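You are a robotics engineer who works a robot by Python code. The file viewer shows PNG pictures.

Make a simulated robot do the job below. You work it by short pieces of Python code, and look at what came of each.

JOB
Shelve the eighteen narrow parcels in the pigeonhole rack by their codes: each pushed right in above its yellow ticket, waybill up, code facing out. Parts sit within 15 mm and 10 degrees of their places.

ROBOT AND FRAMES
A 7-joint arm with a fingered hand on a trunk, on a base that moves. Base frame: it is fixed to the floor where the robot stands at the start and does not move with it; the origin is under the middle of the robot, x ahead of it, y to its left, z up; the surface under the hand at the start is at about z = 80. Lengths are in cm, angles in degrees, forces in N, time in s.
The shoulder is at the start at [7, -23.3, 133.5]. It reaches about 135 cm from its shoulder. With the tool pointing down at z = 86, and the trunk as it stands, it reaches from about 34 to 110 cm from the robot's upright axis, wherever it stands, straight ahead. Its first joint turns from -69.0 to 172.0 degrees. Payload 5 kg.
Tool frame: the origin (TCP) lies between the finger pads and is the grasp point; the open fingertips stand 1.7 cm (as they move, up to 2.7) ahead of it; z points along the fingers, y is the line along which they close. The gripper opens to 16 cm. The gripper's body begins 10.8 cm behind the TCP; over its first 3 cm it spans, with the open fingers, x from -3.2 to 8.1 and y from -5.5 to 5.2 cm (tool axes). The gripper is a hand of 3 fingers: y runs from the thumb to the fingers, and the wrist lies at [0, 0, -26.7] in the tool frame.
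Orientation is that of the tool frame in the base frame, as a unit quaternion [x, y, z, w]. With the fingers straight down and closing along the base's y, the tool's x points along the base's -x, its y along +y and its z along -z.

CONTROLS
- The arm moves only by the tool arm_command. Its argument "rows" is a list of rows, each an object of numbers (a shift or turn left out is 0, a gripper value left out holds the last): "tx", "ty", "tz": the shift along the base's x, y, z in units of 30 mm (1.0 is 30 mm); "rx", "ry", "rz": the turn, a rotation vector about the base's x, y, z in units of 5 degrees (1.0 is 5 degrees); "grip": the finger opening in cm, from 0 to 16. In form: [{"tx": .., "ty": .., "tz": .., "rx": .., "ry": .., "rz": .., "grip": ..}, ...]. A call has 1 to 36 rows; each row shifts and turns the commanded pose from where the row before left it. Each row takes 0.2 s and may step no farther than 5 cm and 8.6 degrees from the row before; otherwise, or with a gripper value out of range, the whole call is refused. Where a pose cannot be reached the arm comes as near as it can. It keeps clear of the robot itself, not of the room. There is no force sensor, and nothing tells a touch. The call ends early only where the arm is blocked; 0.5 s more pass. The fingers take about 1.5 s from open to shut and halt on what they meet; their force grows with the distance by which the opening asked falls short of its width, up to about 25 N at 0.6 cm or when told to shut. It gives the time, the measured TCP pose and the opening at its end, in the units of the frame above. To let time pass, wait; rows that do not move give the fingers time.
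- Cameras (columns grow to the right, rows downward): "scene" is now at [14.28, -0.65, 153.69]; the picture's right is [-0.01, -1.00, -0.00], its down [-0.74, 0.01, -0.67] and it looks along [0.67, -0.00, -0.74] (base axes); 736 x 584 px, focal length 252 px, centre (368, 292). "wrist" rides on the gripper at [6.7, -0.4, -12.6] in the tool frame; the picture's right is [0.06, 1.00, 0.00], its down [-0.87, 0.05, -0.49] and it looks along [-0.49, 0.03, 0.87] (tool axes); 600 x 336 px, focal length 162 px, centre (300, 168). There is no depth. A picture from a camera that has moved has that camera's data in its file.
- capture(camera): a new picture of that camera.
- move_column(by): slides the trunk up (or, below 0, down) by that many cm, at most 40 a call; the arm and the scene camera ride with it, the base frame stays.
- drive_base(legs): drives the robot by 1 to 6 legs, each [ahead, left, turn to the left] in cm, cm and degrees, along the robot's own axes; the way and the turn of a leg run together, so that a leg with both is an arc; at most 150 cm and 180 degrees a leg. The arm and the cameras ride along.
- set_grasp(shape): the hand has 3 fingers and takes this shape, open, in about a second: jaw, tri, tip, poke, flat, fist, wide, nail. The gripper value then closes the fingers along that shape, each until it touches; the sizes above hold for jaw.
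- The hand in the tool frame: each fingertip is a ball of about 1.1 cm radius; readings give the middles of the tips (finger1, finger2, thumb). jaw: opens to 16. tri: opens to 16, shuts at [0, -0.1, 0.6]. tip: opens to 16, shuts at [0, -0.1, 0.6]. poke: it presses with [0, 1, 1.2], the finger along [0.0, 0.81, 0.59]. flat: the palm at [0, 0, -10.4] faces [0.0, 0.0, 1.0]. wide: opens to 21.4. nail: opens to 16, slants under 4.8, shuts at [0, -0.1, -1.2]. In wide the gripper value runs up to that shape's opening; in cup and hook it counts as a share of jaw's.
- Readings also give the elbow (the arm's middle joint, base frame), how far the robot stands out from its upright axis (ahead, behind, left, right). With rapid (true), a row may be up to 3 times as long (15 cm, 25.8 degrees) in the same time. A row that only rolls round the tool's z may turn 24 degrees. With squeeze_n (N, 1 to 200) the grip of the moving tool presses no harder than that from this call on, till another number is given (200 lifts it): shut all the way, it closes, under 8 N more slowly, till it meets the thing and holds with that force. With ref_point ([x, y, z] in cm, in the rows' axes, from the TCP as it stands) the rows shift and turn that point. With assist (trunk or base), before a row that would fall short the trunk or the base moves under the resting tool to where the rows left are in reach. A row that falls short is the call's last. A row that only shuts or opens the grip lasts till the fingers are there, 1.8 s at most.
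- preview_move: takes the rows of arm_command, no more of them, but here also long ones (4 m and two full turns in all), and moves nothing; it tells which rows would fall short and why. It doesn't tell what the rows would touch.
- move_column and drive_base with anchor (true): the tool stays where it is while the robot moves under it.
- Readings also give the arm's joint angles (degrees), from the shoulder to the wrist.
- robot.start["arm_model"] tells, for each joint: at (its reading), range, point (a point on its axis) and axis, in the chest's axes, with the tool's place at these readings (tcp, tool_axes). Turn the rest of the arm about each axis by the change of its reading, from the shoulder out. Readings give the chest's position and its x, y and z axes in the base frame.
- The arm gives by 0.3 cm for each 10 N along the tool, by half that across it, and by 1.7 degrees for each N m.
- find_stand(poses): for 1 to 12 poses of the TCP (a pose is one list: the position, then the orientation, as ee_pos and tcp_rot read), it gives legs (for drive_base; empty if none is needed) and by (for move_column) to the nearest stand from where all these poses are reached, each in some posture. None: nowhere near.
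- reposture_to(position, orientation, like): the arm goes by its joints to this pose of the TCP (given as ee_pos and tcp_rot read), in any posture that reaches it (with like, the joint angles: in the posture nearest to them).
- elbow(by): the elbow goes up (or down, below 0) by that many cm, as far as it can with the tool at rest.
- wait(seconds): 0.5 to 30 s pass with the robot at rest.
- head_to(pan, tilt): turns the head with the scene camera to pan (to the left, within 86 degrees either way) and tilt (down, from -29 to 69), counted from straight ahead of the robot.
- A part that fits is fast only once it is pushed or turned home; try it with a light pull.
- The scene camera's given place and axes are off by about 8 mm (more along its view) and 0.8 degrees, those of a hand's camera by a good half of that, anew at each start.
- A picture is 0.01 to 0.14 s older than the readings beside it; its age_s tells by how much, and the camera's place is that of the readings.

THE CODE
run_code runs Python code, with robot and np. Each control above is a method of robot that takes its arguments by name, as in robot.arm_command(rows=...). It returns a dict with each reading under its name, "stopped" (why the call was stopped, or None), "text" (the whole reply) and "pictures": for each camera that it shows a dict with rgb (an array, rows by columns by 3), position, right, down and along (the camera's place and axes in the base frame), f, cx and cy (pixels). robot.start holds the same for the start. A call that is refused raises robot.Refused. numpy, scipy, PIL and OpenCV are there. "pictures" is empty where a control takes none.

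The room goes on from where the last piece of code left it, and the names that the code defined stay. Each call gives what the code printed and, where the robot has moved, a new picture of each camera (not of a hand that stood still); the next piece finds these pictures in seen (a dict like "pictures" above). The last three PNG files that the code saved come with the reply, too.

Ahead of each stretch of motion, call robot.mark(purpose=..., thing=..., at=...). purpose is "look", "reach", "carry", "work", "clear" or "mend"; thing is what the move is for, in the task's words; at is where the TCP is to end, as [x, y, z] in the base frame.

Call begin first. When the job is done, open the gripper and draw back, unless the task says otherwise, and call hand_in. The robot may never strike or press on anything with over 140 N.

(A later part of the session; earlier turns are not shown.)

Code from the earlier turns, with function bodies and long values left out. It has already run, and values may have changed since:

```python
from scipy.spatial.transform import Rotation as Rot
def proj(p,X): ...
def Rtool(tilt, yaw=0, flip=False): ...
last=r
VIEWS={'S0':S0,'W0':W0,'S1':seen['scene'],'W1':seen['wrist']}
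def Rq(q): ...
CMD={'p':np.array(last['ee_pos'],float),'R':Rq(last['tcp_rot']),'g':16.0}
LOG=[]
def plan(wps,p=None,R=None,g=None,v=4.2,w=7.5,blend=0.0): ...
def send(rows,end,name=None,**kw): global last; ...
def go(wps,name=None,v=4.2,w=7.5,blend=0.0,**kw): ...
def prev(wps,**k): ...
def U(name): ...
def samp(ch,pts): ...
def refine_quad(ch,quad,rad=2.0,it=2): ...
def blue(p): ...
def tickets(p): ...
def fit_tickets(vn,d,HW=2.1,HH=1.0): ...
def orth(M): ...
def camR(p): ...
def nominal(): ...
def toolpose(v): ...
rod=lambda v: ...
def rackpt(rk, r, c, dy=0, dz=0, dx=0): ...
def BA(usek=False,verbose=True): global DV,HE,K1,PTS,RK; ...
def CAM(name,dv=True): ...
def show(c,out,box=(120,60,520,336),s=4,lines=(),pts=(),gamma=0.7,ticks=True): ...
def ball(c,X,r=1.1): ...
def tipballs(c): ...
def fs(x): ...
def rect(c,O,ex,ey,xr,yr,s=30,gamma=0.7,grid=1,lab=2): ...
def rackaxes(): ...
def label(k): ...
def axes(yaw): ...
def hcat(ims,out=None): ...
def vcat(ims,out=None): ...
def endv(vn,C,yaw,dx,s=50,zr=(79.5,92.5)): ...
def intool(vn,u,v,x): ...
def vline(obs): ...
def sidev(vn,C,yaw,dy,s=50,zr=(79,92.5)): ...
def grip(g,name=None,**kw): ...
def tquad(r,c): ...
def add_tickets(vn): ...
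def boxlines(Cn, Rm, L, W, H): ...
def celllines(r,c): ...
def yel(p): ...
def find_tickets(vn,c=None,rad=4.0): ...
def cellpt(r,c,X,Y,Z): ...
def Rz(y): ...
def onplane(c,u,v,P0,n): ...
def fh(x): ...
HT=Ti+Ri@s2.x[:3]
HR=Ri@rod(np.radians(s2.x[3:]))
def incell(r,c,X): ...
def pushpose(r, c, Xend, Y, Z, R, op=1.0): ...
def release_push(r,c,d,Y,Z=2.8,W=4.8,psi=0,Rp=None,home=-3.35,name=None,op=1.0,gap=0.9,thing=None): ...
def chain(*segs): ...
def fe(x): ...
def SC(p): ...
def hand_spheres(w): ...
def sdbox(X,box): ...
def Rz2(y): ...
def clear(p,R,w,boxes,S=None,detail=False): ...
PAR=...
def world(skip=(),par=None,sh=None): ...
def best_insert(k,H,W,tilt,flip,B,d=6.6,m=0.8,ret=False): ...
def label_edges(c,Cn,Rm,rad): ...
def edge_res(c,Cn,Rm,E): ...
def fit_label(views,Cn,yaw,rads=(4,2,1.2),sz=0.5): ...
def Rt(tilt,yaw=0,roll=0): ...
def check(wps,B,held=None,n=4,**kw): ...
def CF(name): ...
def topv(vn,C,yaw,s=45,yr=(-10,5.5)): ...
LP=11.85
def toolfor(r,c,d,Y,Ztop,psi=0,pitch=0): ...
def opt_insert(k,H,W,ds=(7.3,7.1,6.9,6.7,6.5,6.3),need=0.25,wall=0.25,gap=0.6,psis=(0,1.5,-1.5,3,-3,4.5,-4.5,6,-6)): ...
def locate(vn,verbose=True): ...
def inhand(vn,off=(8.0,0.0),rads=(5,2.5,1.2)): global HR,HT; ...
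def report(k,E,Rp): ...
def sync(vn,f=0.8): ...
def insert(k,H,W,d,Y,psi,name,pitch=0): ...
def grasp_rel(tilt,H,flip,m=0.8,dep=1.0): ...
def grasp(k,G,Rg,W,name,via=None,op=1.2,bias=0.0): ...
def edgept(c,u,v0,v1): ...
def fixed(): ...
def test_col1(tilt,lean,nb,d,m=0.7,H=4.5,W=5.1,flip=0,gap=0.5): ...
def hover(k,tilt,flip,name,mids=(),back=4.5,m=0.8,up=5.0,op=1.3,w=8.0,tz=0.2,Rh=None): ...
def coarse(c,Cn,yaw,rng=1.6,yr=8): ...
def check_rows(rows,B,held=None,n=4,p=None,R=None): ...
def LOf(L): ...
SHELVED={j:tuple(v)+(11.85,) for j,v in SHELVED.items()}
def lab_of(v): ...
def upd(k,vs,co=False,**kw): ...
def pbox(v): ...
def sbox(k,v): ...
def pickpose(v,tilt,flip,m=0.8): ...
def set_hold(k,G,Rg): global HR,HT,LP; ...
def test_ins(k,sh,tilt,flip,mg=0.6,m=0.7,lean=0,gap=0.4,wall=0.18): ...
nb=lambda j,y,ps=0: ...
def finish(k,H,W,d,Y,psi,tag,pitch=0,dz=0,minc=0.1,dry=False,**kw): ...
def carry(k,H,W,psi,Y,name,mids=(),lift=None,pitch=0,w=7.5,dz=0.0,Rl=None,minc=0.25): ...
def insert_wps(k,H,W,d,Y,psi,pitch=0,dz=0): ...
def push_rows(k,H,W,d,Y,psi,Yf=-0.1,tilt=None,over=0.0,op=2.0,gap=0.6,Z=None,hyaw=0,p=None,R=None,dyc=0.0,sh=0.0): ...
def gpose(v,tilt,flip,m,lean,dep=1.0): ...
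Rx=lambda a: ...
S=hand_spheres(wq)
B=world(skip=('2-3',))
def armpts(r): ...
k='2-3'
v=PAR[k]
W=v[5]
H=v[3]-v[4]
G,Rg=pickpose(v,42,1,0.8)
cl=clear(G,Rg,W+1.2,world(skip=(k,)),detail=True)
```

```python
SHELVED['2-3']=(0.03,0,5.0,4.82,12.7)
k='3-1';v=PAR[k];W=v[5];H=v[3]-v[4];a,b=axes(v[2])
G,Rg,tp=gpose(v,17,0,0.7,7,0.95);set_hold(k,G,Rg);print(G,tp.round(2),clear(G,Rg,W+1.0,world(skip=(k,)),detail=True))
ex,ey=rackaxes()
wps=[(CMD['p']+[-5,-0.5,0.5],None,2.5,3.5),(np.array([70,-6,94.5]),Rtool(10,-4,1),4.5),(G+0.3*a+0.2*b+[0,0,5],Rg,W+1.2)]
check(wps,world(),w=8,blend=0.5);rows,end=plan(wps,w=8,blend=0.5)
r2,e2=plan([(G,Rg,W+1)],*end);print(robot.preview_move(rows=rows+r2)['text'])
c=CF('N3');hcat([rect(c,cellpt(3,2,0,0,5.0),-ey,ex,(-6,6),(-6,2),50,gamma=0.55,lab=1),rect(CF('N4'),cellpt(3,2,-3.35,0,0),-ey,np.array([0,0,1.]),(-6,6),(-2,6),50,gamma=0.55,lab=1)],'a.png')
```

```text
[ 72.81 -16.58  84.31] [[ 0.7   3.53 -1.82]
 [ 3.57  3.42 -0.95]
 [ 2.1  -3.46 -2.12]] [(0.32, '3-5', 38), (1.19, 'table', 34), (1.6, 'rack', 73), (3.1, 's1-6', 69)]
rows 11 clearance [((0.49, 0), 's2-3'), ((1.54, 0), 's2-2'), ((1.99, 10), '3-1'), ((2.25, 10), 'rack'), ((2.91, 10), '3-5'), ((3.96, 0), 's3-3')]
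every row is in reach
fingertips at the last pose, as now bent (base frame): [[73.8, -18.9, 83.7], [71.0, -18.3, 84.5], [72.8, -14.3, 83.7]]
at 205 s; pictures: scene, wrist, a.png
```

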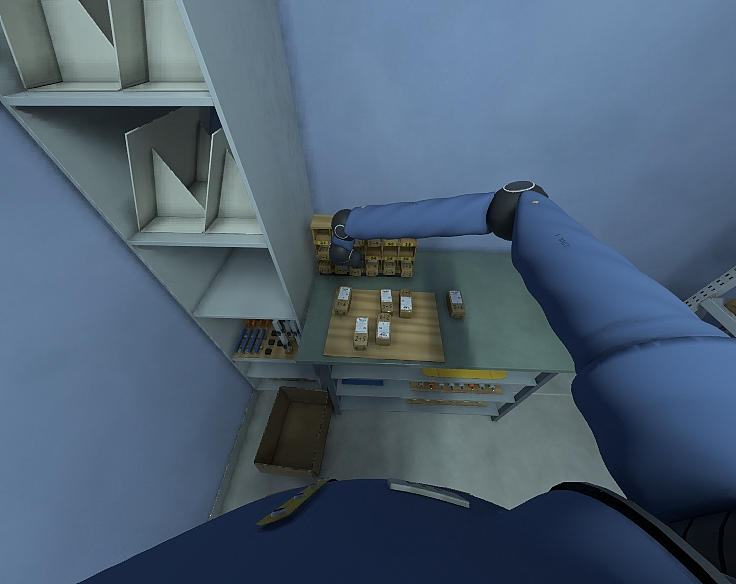

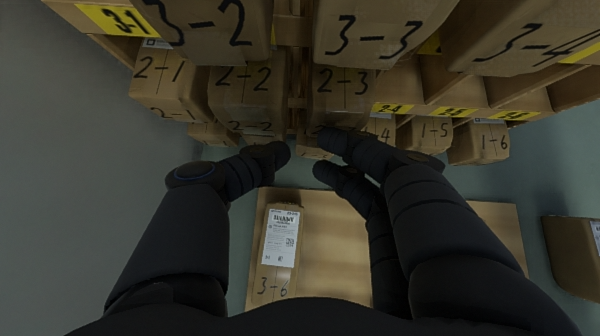

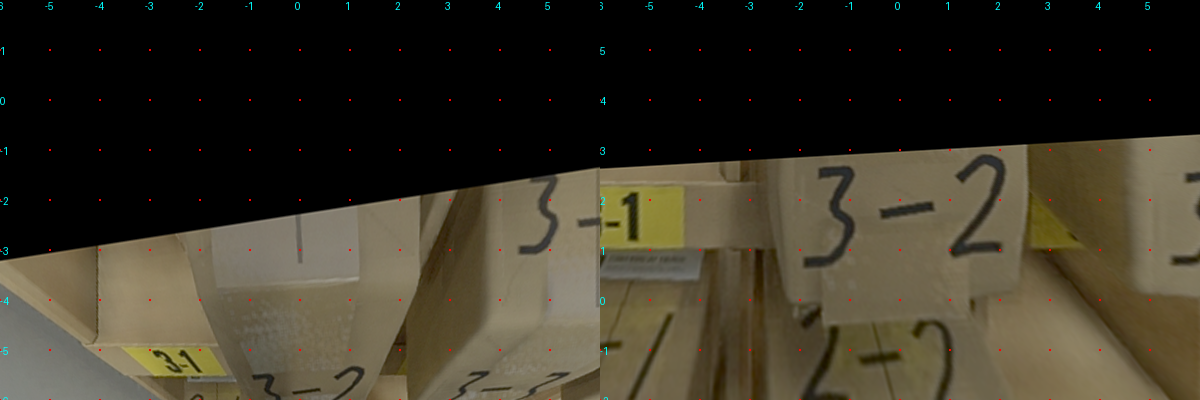

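```python
def longrows(poses,p=None,R=None,g=5):
    p=CMD['p'] if p is None else p;R=CMD['R'] if R is None else R;out=[]
    for pp,RR in poses:
        RR=R if RR is None else RR;d=(np.array(pp)-p)/3;rv=np.degrees(Rot.from_matrix(RR@R.T).as_rotvec())/5
        out.append(dict(tx=float(d[0]),ty=float(d[1]),tz=float(d[2]),rx=float(rv[0]),ry=float(rv[1]),rz=float(rv[2]),grip=g));p,R=np.array(pp),RR
    return out
Rh=lambda hd:Rz2(hd)@HR.T
pre=toolfor(3,1,-1.8,-0.1,H+0.8,-3,0);print(pre[0])
turn=[(G+[-1,0,6.5],Rg),(np.array([68,-12,96.]),Rh(130)),(np.array([66,-5,100.5]),Rh(85)),(np.array([67,5,103.5]),Rh(40)),(np.array([70,15,105]),Rh(5)),pre,toolfor(3,1,7,-0.1,H,-3,0)]
print(robot.preview_move(rows=longrows([(w[0],w[1]) for w in wps]+[(G,Rg)]+turn))['text'])
robot.mark(purpose="reach",thing="parcel 3-1",at=G.tolist())
r=send(rows,end,'P0');locate('P0');old=list(v);upd(k,['P0'],sz=0.1);sync('P0',0.5);print(np.round(old,2),np.round(PAR[k],2))
hcat([show(CAM('P0'),None,(130,0,470,336),3,gamma=0.6),topv('P0',*lab_of(v),s=55)],'a.png')
print(armpts(last).round(1))
```

```text
[ 75.88  20.27 105.05]
every row is in reach
fingertips at the last pose, as now bent (base frame): [[83.6, 22.0, 103.6], [86.4, 21.4, 104.5], [84.6, 17.4, 103.6]]
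P0 t 207.3 rows 11 ee [72.49, -16.52, 89.7] err [-0.    0.24  0.39] [ 0.07 -0.36  0.1 ] open 5.94 q [90.6, 12.4, -124.8, 59.2, -75.9, 26.6, -128.7] 
P0 tickets 0 dv [0. 0. 0. 0. 0. 0.] tp-cmd [0.06 0.2  0.31] [ 0.11 -0.38  0.14]
3-1 label [ 66.44 -15.92  85.62 174.73] pts [39] med res [0.08]
[ 68.44 -16.19 174.8   85.57  81.05   4.87  12.7 ] [ 68.51 -16.11 174.73  85.62  81.05   4.87  12.7 ]
[[ -6.7 -14.6 144.3]
 [ -6.7 -23.4 144.4]
 [  9.8 -27.  144.6]
 [ 48.9 -32.4 143.1]
 [ 79.6 -10.2 123.7]
 [ 80.1 -14.  115.1]
 [ 78.5 -14.5 109.9]]
at 207 s; pictures: scene, wrist, a.png
```

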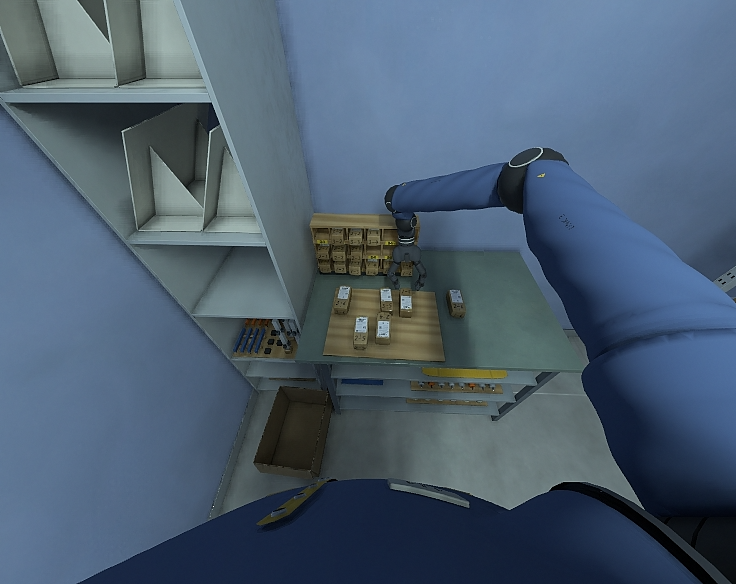

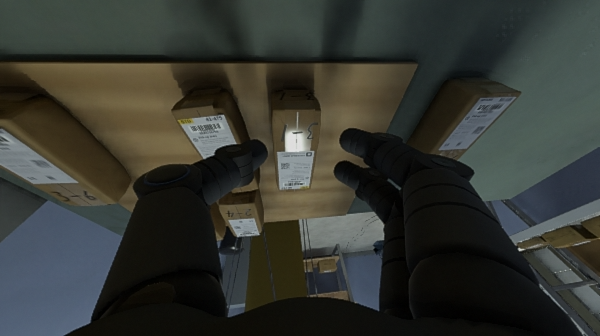

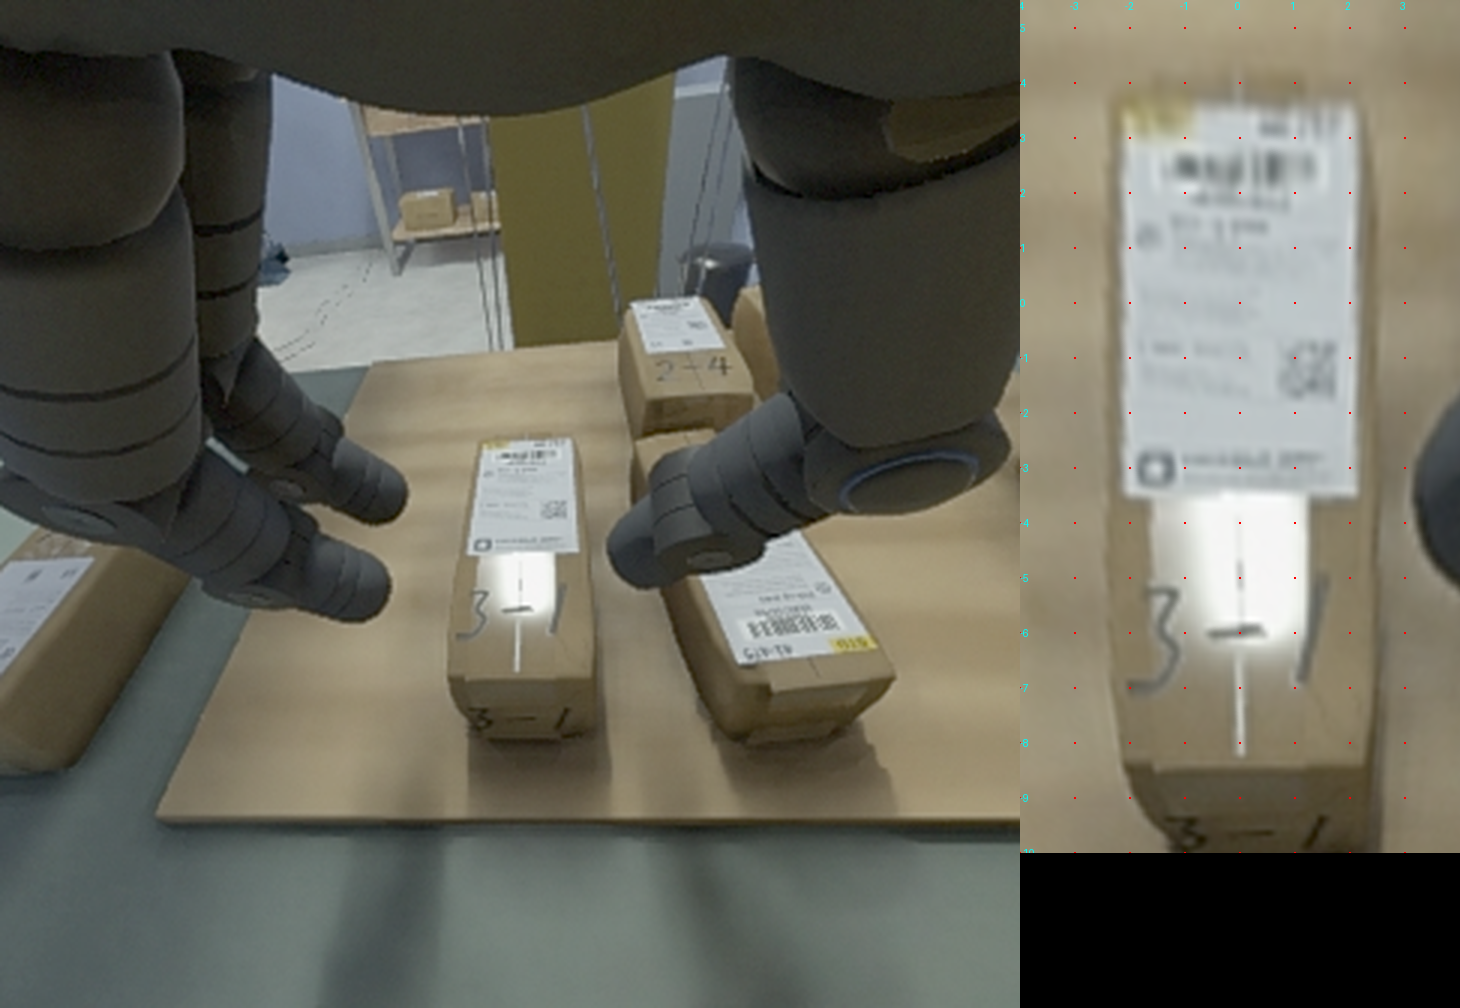

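```python
rr=robot.capture(camera='wrist');print(rr['t'],rr['ee_pos'],last['ee_pos'],VIEWS['P0']['cp'],CMD['p'])
for e in LOG[-14:]: print(e[0],e[3].round(2),e[4].round(2))
v=PAR[k];v[3]=85.58;v[5]=4.82;W=v[5];H=v[3]-v[4];a,b=axes(v[2])
G,Rg,tp=gpose(v,17,0,0.8,7,1.0);set_hold(k,G,Rg);print(G,tp.round(2),clear(G+0.15*b,Rg,W+1.1,world(),detail=True))
```

```text
Traceback (most recent call last):
  File "code109", line 1, in <module>
    rr=robot.capture(camera='wrist');print(rr['t'],rr['ee_pos'],last['ee_pos'],VIEWS['P0']['cp'],CMD['p'])
                                           ~~^^^^^
KeyError: 't'
at 207 s; pictures: none, as the robot has not moved
```

```python
print(rr['text'][:400],rr['pictures']['wrist']['position'],last['pictures']['wrist']['position'],last['ee_pos'],VIEWS['P0']['cp'],CMD['p'])
for e in LOG[-14:]: print(e[0],e[3].round(2),e[4].round(2))
v=PAR[k];v[3]=85.58;v[5]=4.82;W=v[5];H=v[3]-v[4];a,b=axes(v[2])
G,Rg,tp=gpose(v,17,0,0.8,7,1.0);set_hold(k,G,Rg);print(G,tp.round(2),clear(G+0.15*b,Rg,W+1.1,world(),detail=True))
```

```text
Traceback (most recent call last):
  File "code110", line 1, in <module>
    print(rr['text'][:400],rr['pictures']['wrist']['position'],last['pictures']['wrist']['position'],last['ee_pos'],VIEWS['P0']['cp'],CMD['p'])
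                                                               ~~~~~~~~~~~~~~~~^^^^^^^^^
KeyError: 'wrist'
at 207 s; pictures: none, as the robot has not moved
```

```python
print(rr['text'][:400],rr['pictures']['wrist']['position'],seen['wrist']['position'],last['ee_pos'],VIEWS['P0']['cp'],CMD['p'],CAM('P0')['tp'])
for e in LOG[-14:]: print(e[0],e[3].round(2),e[4].round(2))
v=PAR[k];v[3]=85.58;v[5]=4.82;W=v[5];H=v[3]-v[4];a,b=axes(v[2])
G,Rg,tp=gpose(v,17,0,0.8,7,1.0);set_hold(k,G,Rg);print(G,tp.round(2),clear(G+0.15*b,Rg,W+1.1,world(),detail=True))
```

```text
taken [ 82.71 -15.84  99.54] [ 82.71 -15.84  99.54] [72.49, -16.52, 89.7] [ 72.49 -16.76  89.31] [ 72.52 -16.66  89.46] [ 72.55 -16.56  89.62]
M0 [-0.06  0.   -0.01] [0.09 0.   0.16]
N0 [-0.05  0.1   0.11] [ 0.25 -0.12  0.32]
N0b [-0.02  0.09 -0.13] [-0.19  0.13  0.14]
N0c [ 0.14  0.01 -0.06] [-0.19  0.13  0.14]
N1 [ 0.11  0.06 -0.03] [-0.19  0.13  0.14]
N2 [ 0.02 -0.01 -0.08] [-0.36  0.11 -0.08]
N3 [ 0.14 -0.02  0.14] [ 0.22 -0.12  0.08]
N4 [-0.25  0.   -0.02] [ 0.35 -0.14  0.18]
O0 [ 0.02 -0.04  0.04] [0.16 0.01 0.36]
O1 [ 0.09  0.02 -0.02] [ 0.3  -0.1   0.21]
O2 [ 0.02 -0.19 -0.04] [-0.    0.32 -0.16]
O3 [0.05 0.14 0.01] [ 0.34 -0.46  0.2 ]
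O4 [-0.2   0.12  0.18] [ 0.24 -0.35  0.14]
P0 [-0.    0.24  0.39] [ 0.07 -0.36  0.1 ]
[ 72.78 -16.5   84.27] [[ 0.8   3.5  -1.87]
 [ 3.67  3.4  -1.  ]
 [ 2.2  -3.43 -2.16]] [(0.27, '3-1', 34), (0.34, '3-5', 38), (1.15, 'table', 34), (1.63, 'rack', 73)]
at 207 s; pictures: none, as the robot has not moved
```

```python
robot.mark(purpose="reach",thing="parcel 3-1",at=G.tolist())
wps=[(G+0.1*b+[0,0,2.2],Rg,W+1.15,2.5),(G+0.1*b,Rg,W+1.1,1.3)];check(wps,world())
r=go(wps,'P0b');c=locate('P0b');e=c['tp']-G;print(e)
if np.abs(e).max()<0.3:
    set_hold(k,c['tp'],c['tR'])
    r=send([dict(grip=float(W-1.2))],(CMD['p'],CMD['R'],W-1.2),'P1',squeeze_n=18);print(r['fingertips'])
    locate('P1');E,Rp=inhand('P1',off=(LP/2+LOf(LP),0));print(Rot.from_matrix(Rp).as_euler('xyz',degrees=True),E)
    show(CAM('P1'),'a.png',(150,0,450,336),3,gamma=0.6,lines=boxlines(E,Rp,LP,W,H))
```

```text
rows 4 clearance [((0.3, 3), '3-5'), ((0.32, 3), '3-1'), ((1.15, 3), 'table'), ((1.63, 3), 'rack'), ((3.06, 3), 's1-6'), ((4.0, 3), 's1-5')]
P0b t 208.5 rows 4 ee [72.66, -16.48, 84.18] err [-0.11  0.12 -0.09] [ 0.09 -0.24  0.28] open 5.88 q [86.5, 10.2, -126.3, 53.6, -73.8, 26.8, -130.5] 
P0b tickets 0 dv [0. 0. 0. 0. 0. 0.] tp-cmd [-0.03 -0.   -0.05] [ 0.07 -0.2   0.19]
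[-0.04 -0.1  -0.05]
P1 t 209.4 rows 1 ee [72.67, -16.47, 84.14] err [-0.1   0.13 -0.13] [ 0.09 -0.24  0.28] open 4.77 q [86.6, 10.3, -126.3, 53.7, -73.8, 26.7, -130.4] 
[[1.48, 3.29, 0.58], [-1.58, 3.36, 0.56], [-0.02, -3.44, 0.47]]
P1 tickets 0 dv [0. 0. 0. 0. 0. 0.] tp-cmd [-0.02  0.01 -0.09] [ 0.06 -0.23  0.19]
in hand: change [ 0.07  0.21  0.02 -0.33 -0.01 -0.54] pts 42 res 0.09
[ -0.31   0.02 174.2 ] [ 74.75 -16.89  85.57]
at 209 s; pictures: scene, wrist, a.png
```

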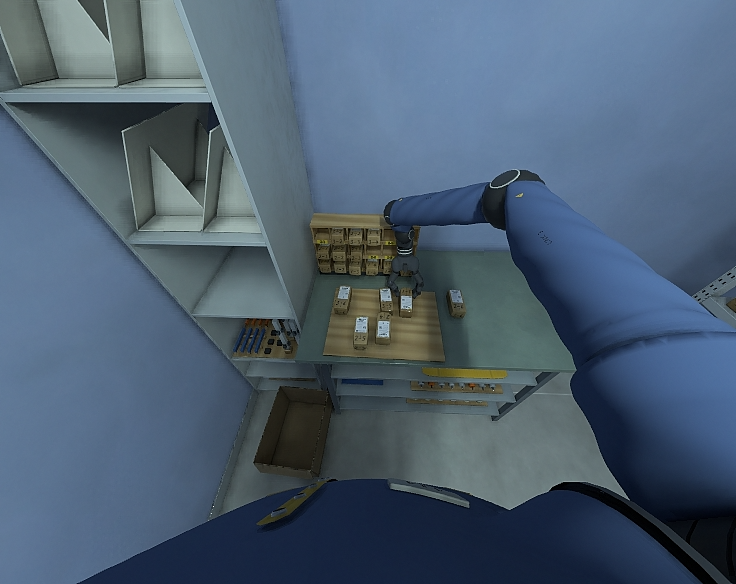

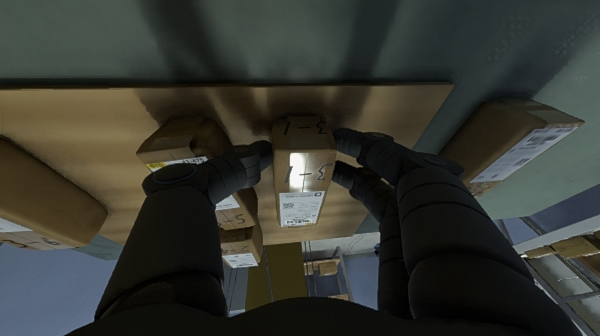

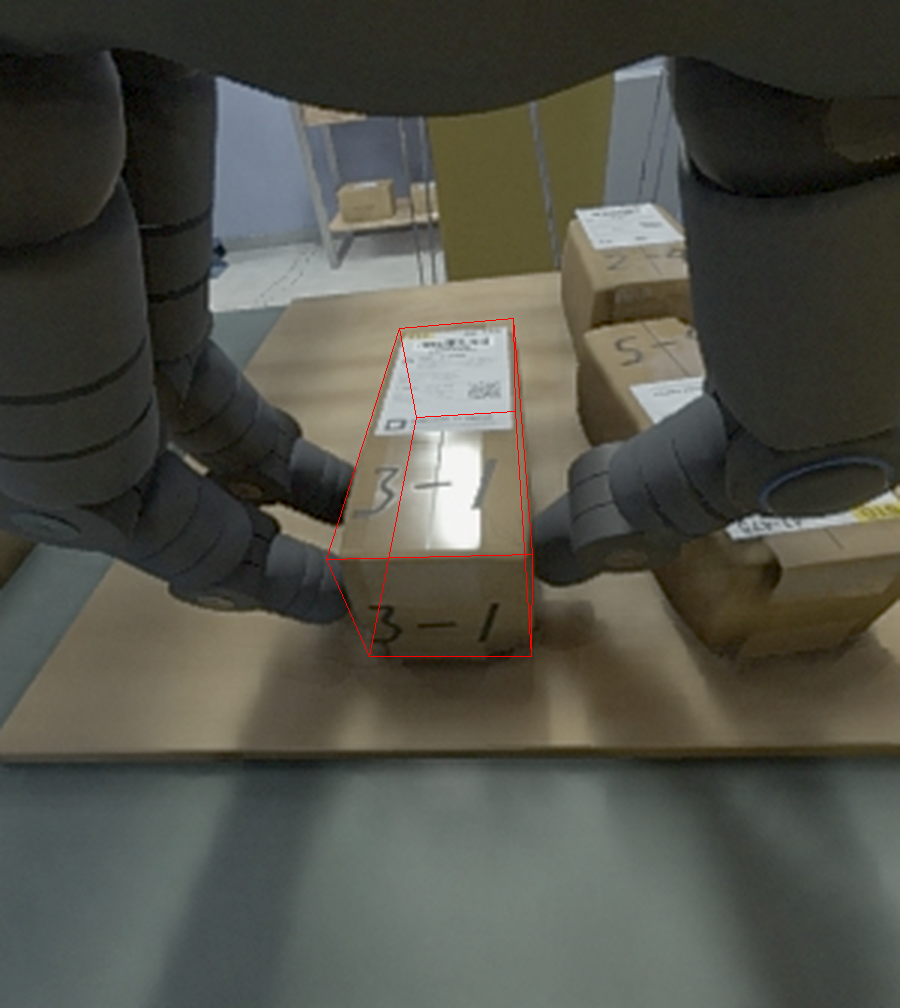

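```python
def toolfor2(r,c,d,Y,Zc,psi,pitch,roll,H):
    # Y,Zc: the parcel's axis (middle of its section) where it crosses the rack's front
    Rp=Rz2(RK[3]+psi)@Rot.from_euler('y',pitch,degrees=True).as_matrix()@Rx(roll)
    E=cellpt(r,c,0,Y,Zc)+Rp[:,0]*(d-LP)+Rp[:,2]*H/2;R=Rp@HR.T
    return E-R@HT,R
Rh=lambda hd,pt=0:Rz2(hd)@Rot.from_euler('y',pt,degrees=True).as_matrix()@HR.T
pre=toolfor2(3,1,-2.0,-0.3,3.1,3,-1.5,2,H);print(pre[0])
wps=[(CMD['p']+[-0.8,-0.2,6.0],None,None,2.5),(np.array([68,-12,96.]),Rh(130),None),(np.array([66,-5,100.5]),Rh(85),None),(np.array([67,5,103.5]),Rh(42),None),(np.array([70.5,14.5,105]),Rh(10),None),(*pre,None,3.0)]
rows,end=plan(wps,w=8.2,blend=0.5);ws=check_rows(rows,world(skip=(k,)),held=(HT,HR,W,H));print(ws['panel'],ws['Ppanel'],max(np.hypot(np.hypot(r_['rx'],r_['ry']),r_['rz']) for r_ in rows)*5)
assert all(d>0.5 or i<=1 for d,i in ws.values())
t=robot.preview_move(rows=rows[:36])['text'];assert 'every row' in t,t
robot.mark(purpose="carry",thing="parcel 3-1",at=toolfor(3,1,7,0,H,-3)[0].tolist())
r=send(rows,end,'P2');print(r['fingertips']);locate('P2');E,Rp=inhand('P2',off=(LP/2+LOf(LP),0));report(k,E,Rp);sync('P2')
show(CAM('P2'),'a.png',(100,0,500,336),3,gamma=0.6,lines=boxlines(E,Rp,LP,W,H)+celllines(3,1));print(armpts(last).round(1))
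```

```text
[ 75.65  18.64 104.63]
rows 27 clearance [((0.27, 0), 'Ptable'), ((0.83, 0), '3-5'), ((1.43, 0), 'table'), ((1.49, 25), 'Ps3-2'), ((1.72, 0), 'rack'), ((2.03, 26), 'panel')]
(2.03, 26) (5.49, 26) 7.920771055224708
P2 t 215.3 rows 27 ee [75.49, 18.62, 104.53] err [-0.16 -0.02 -0.1 ] [0.28 0.31 0.22] open 4.74 q [87.9, 7.5, -94.4, 79.0, -69.8, -15.0, 69.1] 
[[1.48, 3.29, 0.58], [-1.58, 3.36, 0.56], [-0.02, -3.44, 0.47]]
P2 tickets 2 dv [-0.   -0.04  0.04 -0.03 -0.01 -0.01] tp-cmd [-0.14 -0.04 -0.04] [0.31 0.34 0.3 ]
in hand: change [ 0.18  0.03 -0.22  0.23 -0.29 -0.26] pts 41 res 0.12
end top [-14.67  -1.17   4.74] nose top [-1.99 -0.5   5.06] rpy [ 2.55 -1.44  3.02]
[[ -6.5 -14.5 144.5]
 [ -6.5 -23.3 144.5]
 [ 10.2 -25.5 144. ]
 [ 49.6 -26.9 142.4]
 [ 66.5  12.  138.6]
 [ 67.2  14.3 129.5]
 [ 68.9  15.2 124.4]]
at 215 s; pictures: scene, wrist, a.png
```

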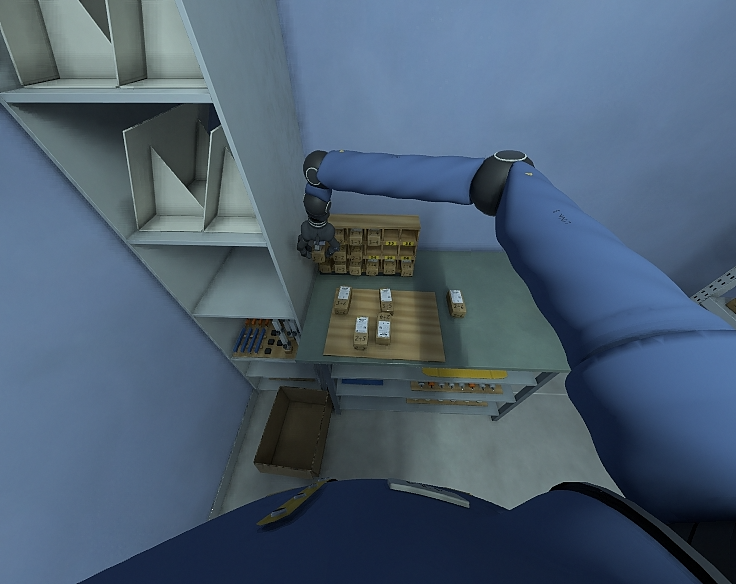

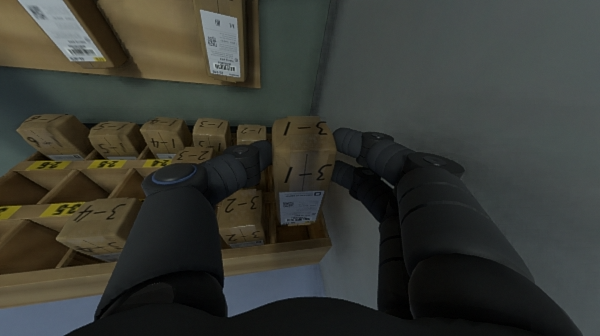

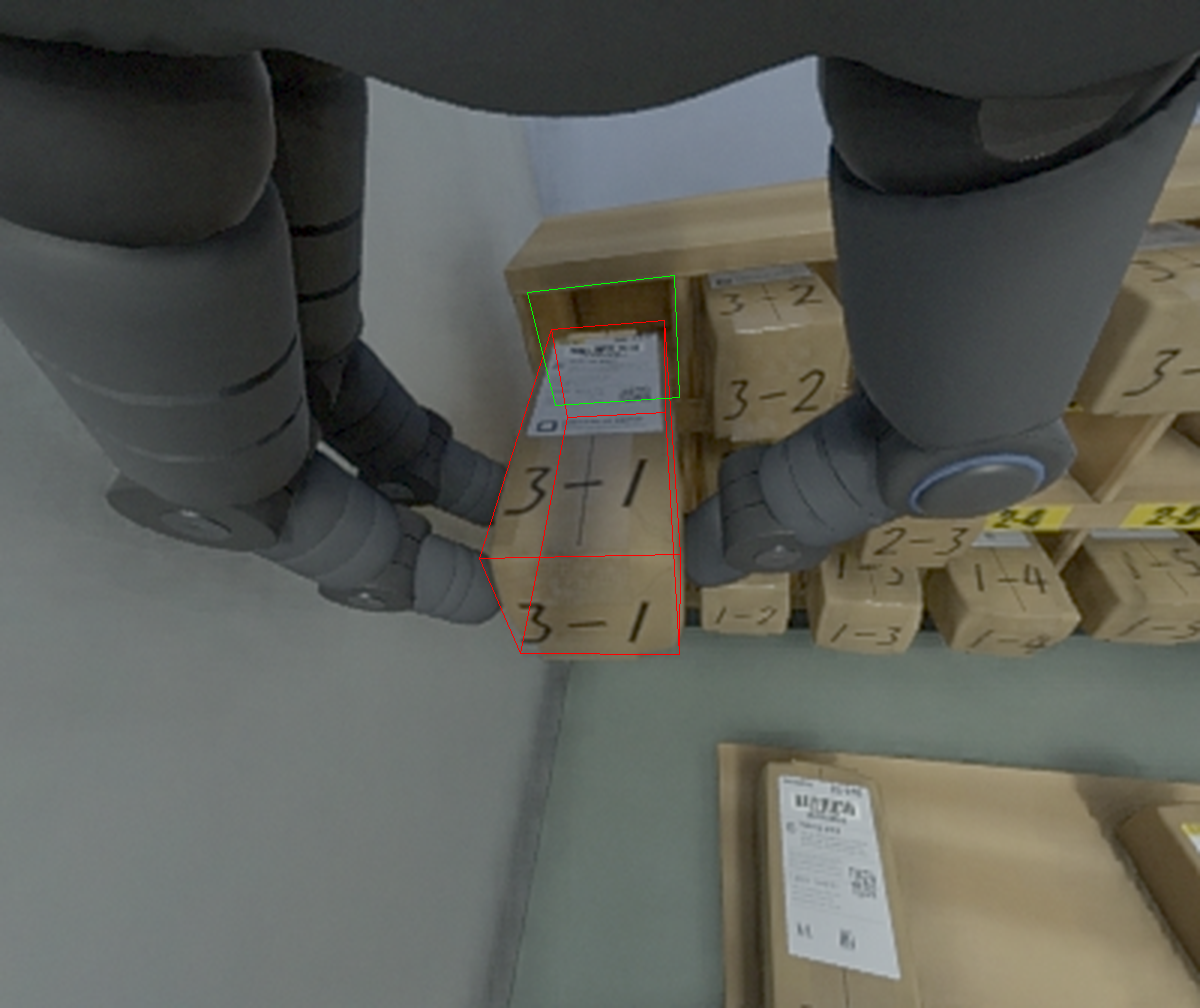

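```python
c1=CAM('P1');Rp1=Rot.from_euler('xyz',[-0.31,0.02,174.2],degrees=True).as_matrix()
HT1=c1['tR'].T@(np.array([74.75,-16.89,85.57])-c1['tp']);HR1=c1['tR'].T@Rp1
HT=0.75*HT1+0.25*HT;HR=(Rot.from_matrix([HR1,HR]).mean([0.6,0.4])).as_matrix()
c=CAM('P2');report(k,c['tp']+c['tR']@HT,c['tR']@HR)
from PIL import ImageDraw
im=show(c,None,(0,0,600,336),2.6,gamma=0.6,ticks=False);dr=ImageDraw.Draw(im);S=hand_spheres(W-0.05)
for i in (0,4,10,17,21,27,34,38,44):
    X=c['tp']+c['tR']@S[i,:3];dv=X-c['position'];dv/=np.linalg.norm(dv);u=np.cross(dv,[0,0,1]);u/=np.linalg.norm(u);w_=np.cross(dv,u)
    pts=proj(c,np.array([X+S[i,3]*(u*np.cos(t)+w_*np.sin(t)) for t in np.linspace(0,6.283,30)]))*2.6;dr.line([tuple(p) for p in pts],fill=(255,0,0))
for z in (80.5,):
    pts=proj(c,np.array([[*rackpt(RK,2,3.5,dx=dx,dy=25.75)[:2],z] for dx in (-25,10)]))*2.6;dr.line([tuple(p) for p in pts],fill=(0,255,0))
im.save('a.png')
B=world(skip=(k,));best=[];S=hand_spheres(W)
for roll in (0,2,4,6):
  for pt in (0,-3):
    bb=[]
    for psi in np.arange(-6,3.1,1):
        d=6.95;Wr=W*np.cos(np.radians(roll))+(H-0.8)*np.sin(np.radians(roll));lo=-3.28+0.2+Wr/2;sl=d*np.tan(np.radians(psi));a_,b_=max(lo,lo-sl),min(-lo,-lo-sl)
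        for Y in np.linspace(a_,b_,9) if a_<=b_ else []:
            p,R=toolfor2(3,1,d,Y,H/2+0.05+W/2*np.sin(np.radians(roll))*0.85,psi,pt,roll,H)
            c_p,c_n=clear(p,R,0,{'a':B['panel']},S),clear(p,R,0,{'a':B['s3-2']},S)
            bb.append((round(min(c_p-0.35,c_n)-0.01*abs(psi),2),psi,round(Y,2),round(c_p,2),round(c_n,2),round(clear(p,R,0,{'a':B['rack']},S),2)))
    print(roll,pt,[tuple(map(float,x)) for x in sorted(bb)[-2:]])
```

```text
end top [-14.81  -1.2    4.9 ] nose top [-2.13 -0.5   5.18] rpy [ 2.41 -1.27  3.18]
Traceback (most recent call last):
  File "code114", line 6, in <module>
    im=show(c,None,(0,0,600,336),2.6,gamma=0.6,ticks=False);dr=ImageDraw.Draw(im);S=hand_spheres(W-0.05)
  File "code13", line 8, in show
    a=(255*(c['rgb']/255.)**gamma).astype(np.uint8);im=Image.fromarray(a).crop(box);im=im.resize((im.width*s,im.height*s),Image.LANCZOS);d=ImageDraw.Draw(im)
                                                                                       ~~~~~~~~~^^^^^^^^^^^^^^^^^^^^^^^^^^^^^^^^^^^^^^^^
TypeError: 'float' object cannot be interpreted as an integer
at 215 s; pictures: none, as the robot has not moved
```

```python
im=show(c,None,(0,0,600,336),3,gamma=0.6,ticks=False);dr=ImageDraw.Draw(im);S=hand_spheres(W-0.05)
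for i in (0,4,10,17,21,27,34,38,44):
    X=c['tp']+c['tR']@S[i,:3];dv=X-c['position'];dv/=np.linalg.norm(dv);u=np.cross(dv,[0,0,1]);u/=np.linalg.norm(u);w_=np.cross(dv,u)
    pts=proj(c,np.array([X+S[i,3]*(u*np.cos(t)+w_*np.sin(t)) for t in np.linspace(0,6.283,30)]))*3;dr.line([tuple(p) for p in pts],fill=(255,0,0))
for z in (80.5,):
    pts=proj(c,np.array([[*rackpt(RK,2,3.5,dx=dx,dy=25.75)[:2],z] for dx in (-25,10)]))*3;dr.line([tuple(p) for p in pts],fill=(0,255,0))
im.crop((300,0,1500,1008)).save('a.png')
B=world(skip=(k,));best=[];S=hand_spheres(W)
for roll in (0,2,4,6):
  for pt in (0,-3):
    bb=[]
    for psi in np.arange(-6,3.1,1):
        d=6.95;Wr=W*np.cos(np.radians(roll))+(H-0.8)*np.sin(np.radians(roll));lo=-3.28+0.2+Wr/2;sl=d*np.tan(np.radians(psi));a_,b_=max(lo,lo-sl),min(-lo,-lo-sl)
        for Y in np.linspace(a_,b_,9) if a_<=b_ else []:
            p,R=toolfor2(3,1,d,Y,H/2+0.05+W/2*np.sin(np.radians(roll))*0.85,psi,pt,roll,H)
            c_p,c_n=clear(p,R,0,{'a':B['panel']},S),clear(p,R,0,{'a':B['s3-2']},S)
            bb.append((round(min(c_p-0.35,c_n)-0.01*abs(psi),2),psi,round(Y,2),round(c_p,2),round(c_n,2),round(clear(p,R,0,{'a':B['rack']},S),2)))
    print(roll,pt,[tuple(map(float,x)) for x in sorted(bb)[-2:]])
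```

```text
0 0 [(-0.04, -2.0, 0.12, 0.36, -0.02, 1.2), (-0.01, -4.0, -0.18, 0.44, 0.03, 1.08)]
0 -3 [(0.02, -4.0, -0.18, 0.41, 0.1, 1.14), (0.03, -3.0, -0.06, 0.41, 0.07, 1.2)]
2 0 [(0.03, -4.0, 0.06, 0.42, 0.12, 1.08), (0.03, -3.0, 0.18, 0.41, 0.06, 1.14)]
2 -3 [(0.09, -4.0, -0.03, 0.48, 0.16, 1.15), (0.09, -3.0, 0.08, 0.5, 0.12, 1.21)]
4 0 [(0.09, -4.0, 0.17, 0.54, 0.13, 1.09), (0.13, -5.0, 0.06, 0.53, 0.19, 1.03)]
4 -3 [(0.15, -4.0, 0.09, 0.59, 0.19, 1.16), (0.15, -3.0, 0.27, 0.53, 0.18, 1.22)]
6 0 [(0.18, -5.0, 0.21, 0.62, 0.23, 1.03), (0.18, -5.0, 0.26, 0.58, 0.24, 1.03)]
6 -3 [(0.23, -5.0, 0.12, 0.68, 0.28, 1.11), (0.24, -5.0, 0.17, 0.64, 0.3, 1.11)]
at 215 s; pictures: a.png
```

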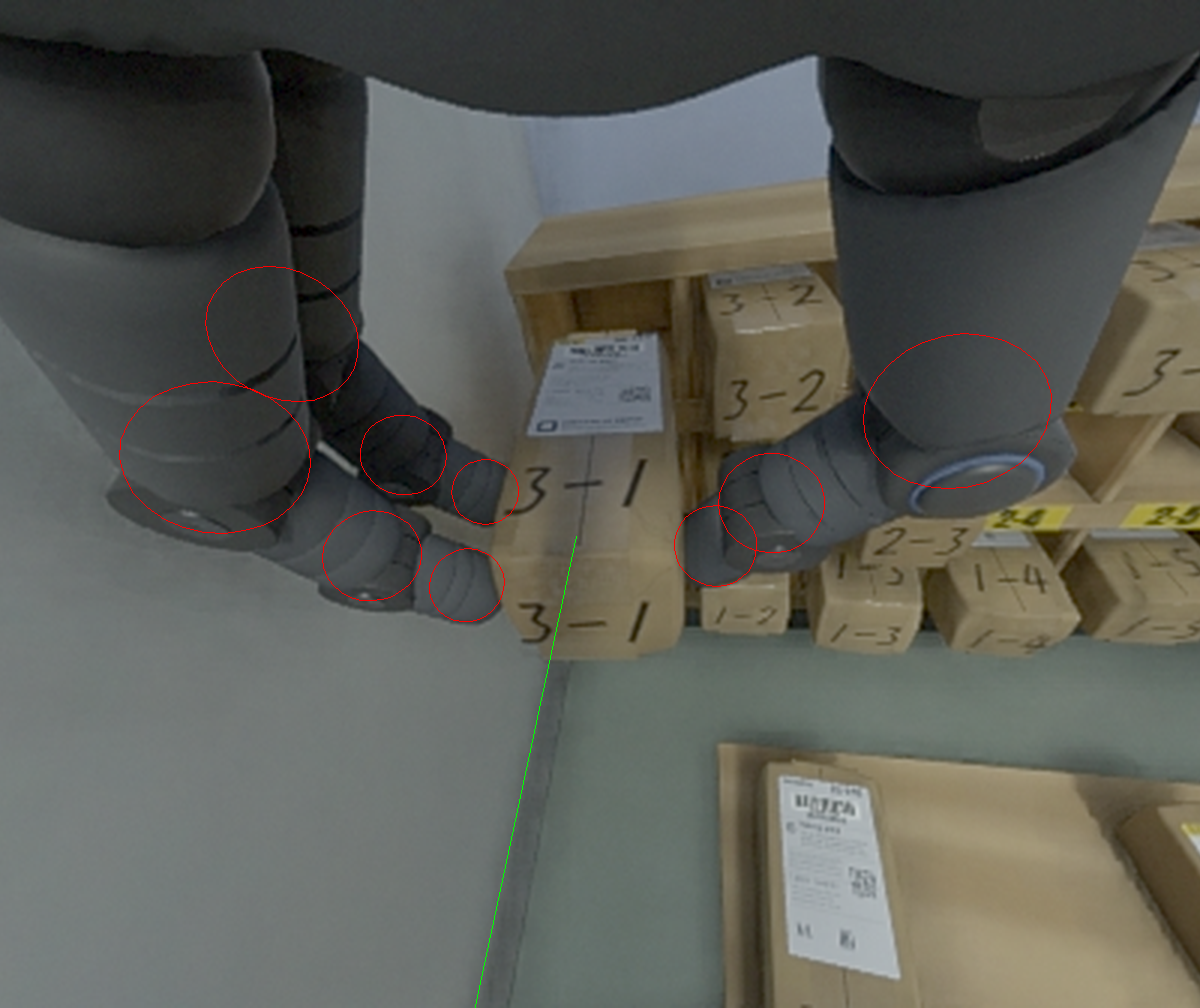

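```python
ex,ey=rackaxes();d=7.0;psi=-3;Y=0.12;roll=3
Zc=H/2+0.05+W/2*np.sin(np.radians(roll))*0.85
wps=[(*toolfor2(3,1,-0.3,-0.2,3.0,1.5,-1,2.5,H),None,2.0),(*toolfor2(3,1,3.0,-0.1,2.95,-0.8,-1,3,H),None,2.2),(*toolfor2(3,1,d-1.6,0.05,2.75,-2.6,-1,3,H),None,2.0),(*toolfor2(3,1,d,Y,Zc,psi,-1,roll,H),None,1.2)]
rows,end=plan(wps);B=world(skip=(k,));w1=check_rows(rows,B,held=(HT,HR,W-0.05,H))
def cellgap(rows,r_,c_,W,H,p=None,R=None):
    p=CMD['p'].copy() if p is None else p;R=CMD['R'].copy() if R is None else R;out=[]
    g=np.array([[x,y,z] for x in np.linspace(0,LP,27) for y,z in ((-W/2,-0.25),(W/2,-0.25),(-W/2,-H+0.25),(W/2,-H+0.25),(-W/2+0.25,0),(W/2-0.25,0),(-W/2+0.25,-H),(W/2-0.25,-H))])
    for rw in rows:
        p=p+3*np.array([rw.get(x,0) for x in ('tx','ty','tz')]);R=rod(np.radians(5*np.array([rw.get(x,0) for x in ('rx','ry','rz')])))@R
        X=incell(r_,c_,p+(HT+g@HR.T)@R.T);X=X[X[:,0]>-0.3]
        if len(X): out.append((X[:,0].max(),3.28-X[:,1].max(),X[:,1].min()+3.28,X[:,2].min(),6-X[:,2].max()))
    print('depth,left,right,floor,ceil\n',np.round(out,2))
cellgap(rows,3,1,W,H)
p,R=end[0],end[1];gap=0.5;sh=0.08
Yt=Y-(LP-d)*np.sin(np.radians(psi));Xe=d-LP;a_,_=axes(RK[3]-1.0)
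front=max((p+R@[s*1.5,W/2+1.3,0.6]-cellpt(3,1,Xe,Yt,0))@a_ for s in (1,-1))+1.0
Rp_=Rtool(28,RK[3],False);op=2.0;Z=2.8
pre=pushpose(3,1,Xe-0.65,Yt,Z,Rp_,op);mid=pushpose(3,1,Xe-0.2,Yt,Z,Rp_,op);fin=pushpose(3,1,8.42-LP-0.15,-0.1,Z,Rp_,op)
r0=[dict(grip=float(W+gap),tx=float(sh*ey[0]/3),ty=float(sh*ey[1]/3)),dict(grip=float(W+gap))];p1=p+sh*ey
r1,e=plan([(p1-a_*(front+0.7),R,None,2.6)],p1,R,W+gap);r2,e=plan([(pre,Rp_,op,2.0)],*e);r3,end2=plan([(mid,Rp_,op,0.8),(fin,Rp_,op,0.9)],*e);rows2=r0+r1+r2+r3
w2=check_rows(rows2,B,p=p,R=R)
Rq3=Rz2(RK[3]+psi);ce=cellpt(3,1,0,Y,H/2)+Rq3[:,0]*(d-LP/2)
check_rows(r0+r1+r2,{'self':(ce,RK[3]+psi,np.array([LP/2,W/2,H/2]))},p=p,R=R)
print(robot.preview_move(rows=rows+rows2)['text'])
```

```text
rows 6 clearance [((-4.39, 4), 'Prack'), ((0.02, 5), 's3-2'), ((0.59, 5), 'panel'), ((1.12, 5), 'rack'), ((1.75, 5), 'Ps3-2'), ((3.89, 5), 'Ps2-2')]
depth,left,right,floor,ceil
 [[1.05 0.96 0.59 0.62 0.64]
 [3.2  0.87 0.62 0.55 0.65]
 [5.19 0.74 0.58 0.4  0.77]
 [6.56 0.66 0.55 0.17 0.97]
 [7.15 0.64 0.53 0.05 1.08]]
rows 13 clearance [((-0.09, 0), 's3-2'), ((0.29, 5), 'panel'), ((1.11, 0), 'rack'), ((4.23, 0), 's2-2'), ((5.02, 0), 's3-3'), ((5.03, 1), 's2-1')]
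rows 9 clearance [((0.08, 4), 'self')]
every row is in reach
fingertips at the last pose, as now bent (base frame): [[80.4, 20.7, 102.3], [83.1, 20.7, 103.7], [81.3, 13.8, 103.2]]
at 215 s; pictures: scene, wrist
```

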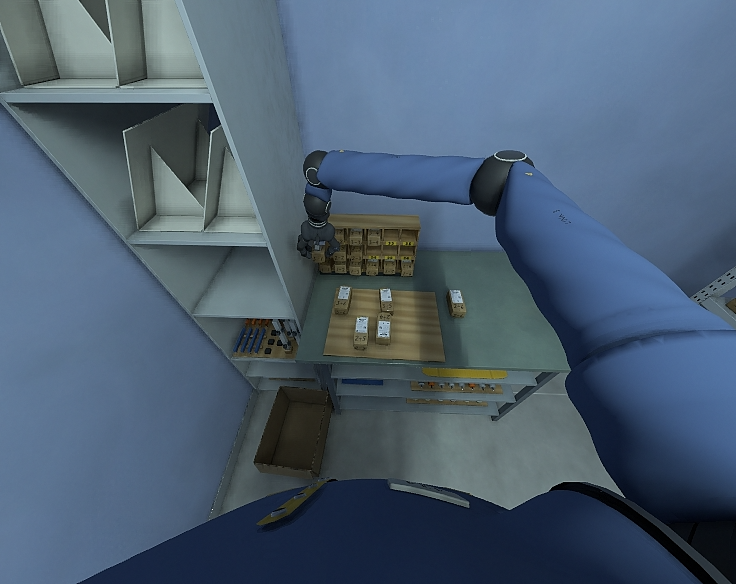

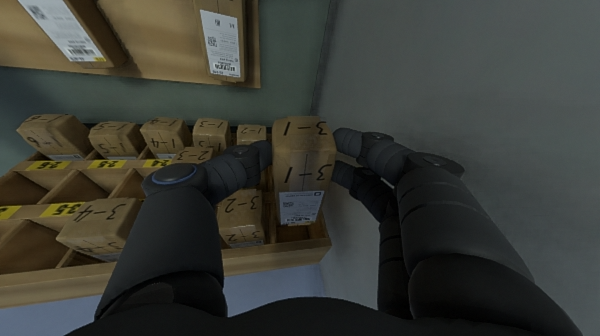

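```python
robot.mark(purpose="carry",thing="parcel 3-1",at=end[0].tolist())
r=send(rows,end,'P3');print(r['fingertips']);c=locate('P3');E=c['tp']+c['tR']@HT;report(k,E,c['tR']@HR)
print(clear(c['tp'],c['tR'],W,world(skip=(k,)),detail=True))
show(CAM('P3'),'a.png',(150,0,450,300),4,gamma=0.6,lines=boxlines(E,c['tR']@HR,LP,W,H)+celllines(3,1))
```

```text
P3 t 216.9 rows 6 ee [84.52, 19.83, 104.38] err [-0.11  0.32  0.11] [-0.42 -0.08 -0.38] open 4.76 q [88.3, 0.8, -95.6, 60.4, -67.8, -11.0, 64.6] 
[[1.54, 3.36, 0.59], [-1.58, 3.36, 0.56], [-0.01, -3.49, 0.37]]
P3 tickets 1 dv [0. 0. 0. 0. 0. 0.] tp-cmd [-0.07  0.24  0.12] [-0.42 -0.1  -0.4 ]
end top [-5.82  0.56  4.7 ] nose top [ 6.86 -0.19  4.95] rpy [ 2.6  -1.14 -3.39]
[(0.21, 's3-2', 40), (0.28, 'panel', 10), (1.18, 'rack', 17), (4.54, 's2-2', 34)]
at 217 s; pictures: scene, wrist, a.png
```

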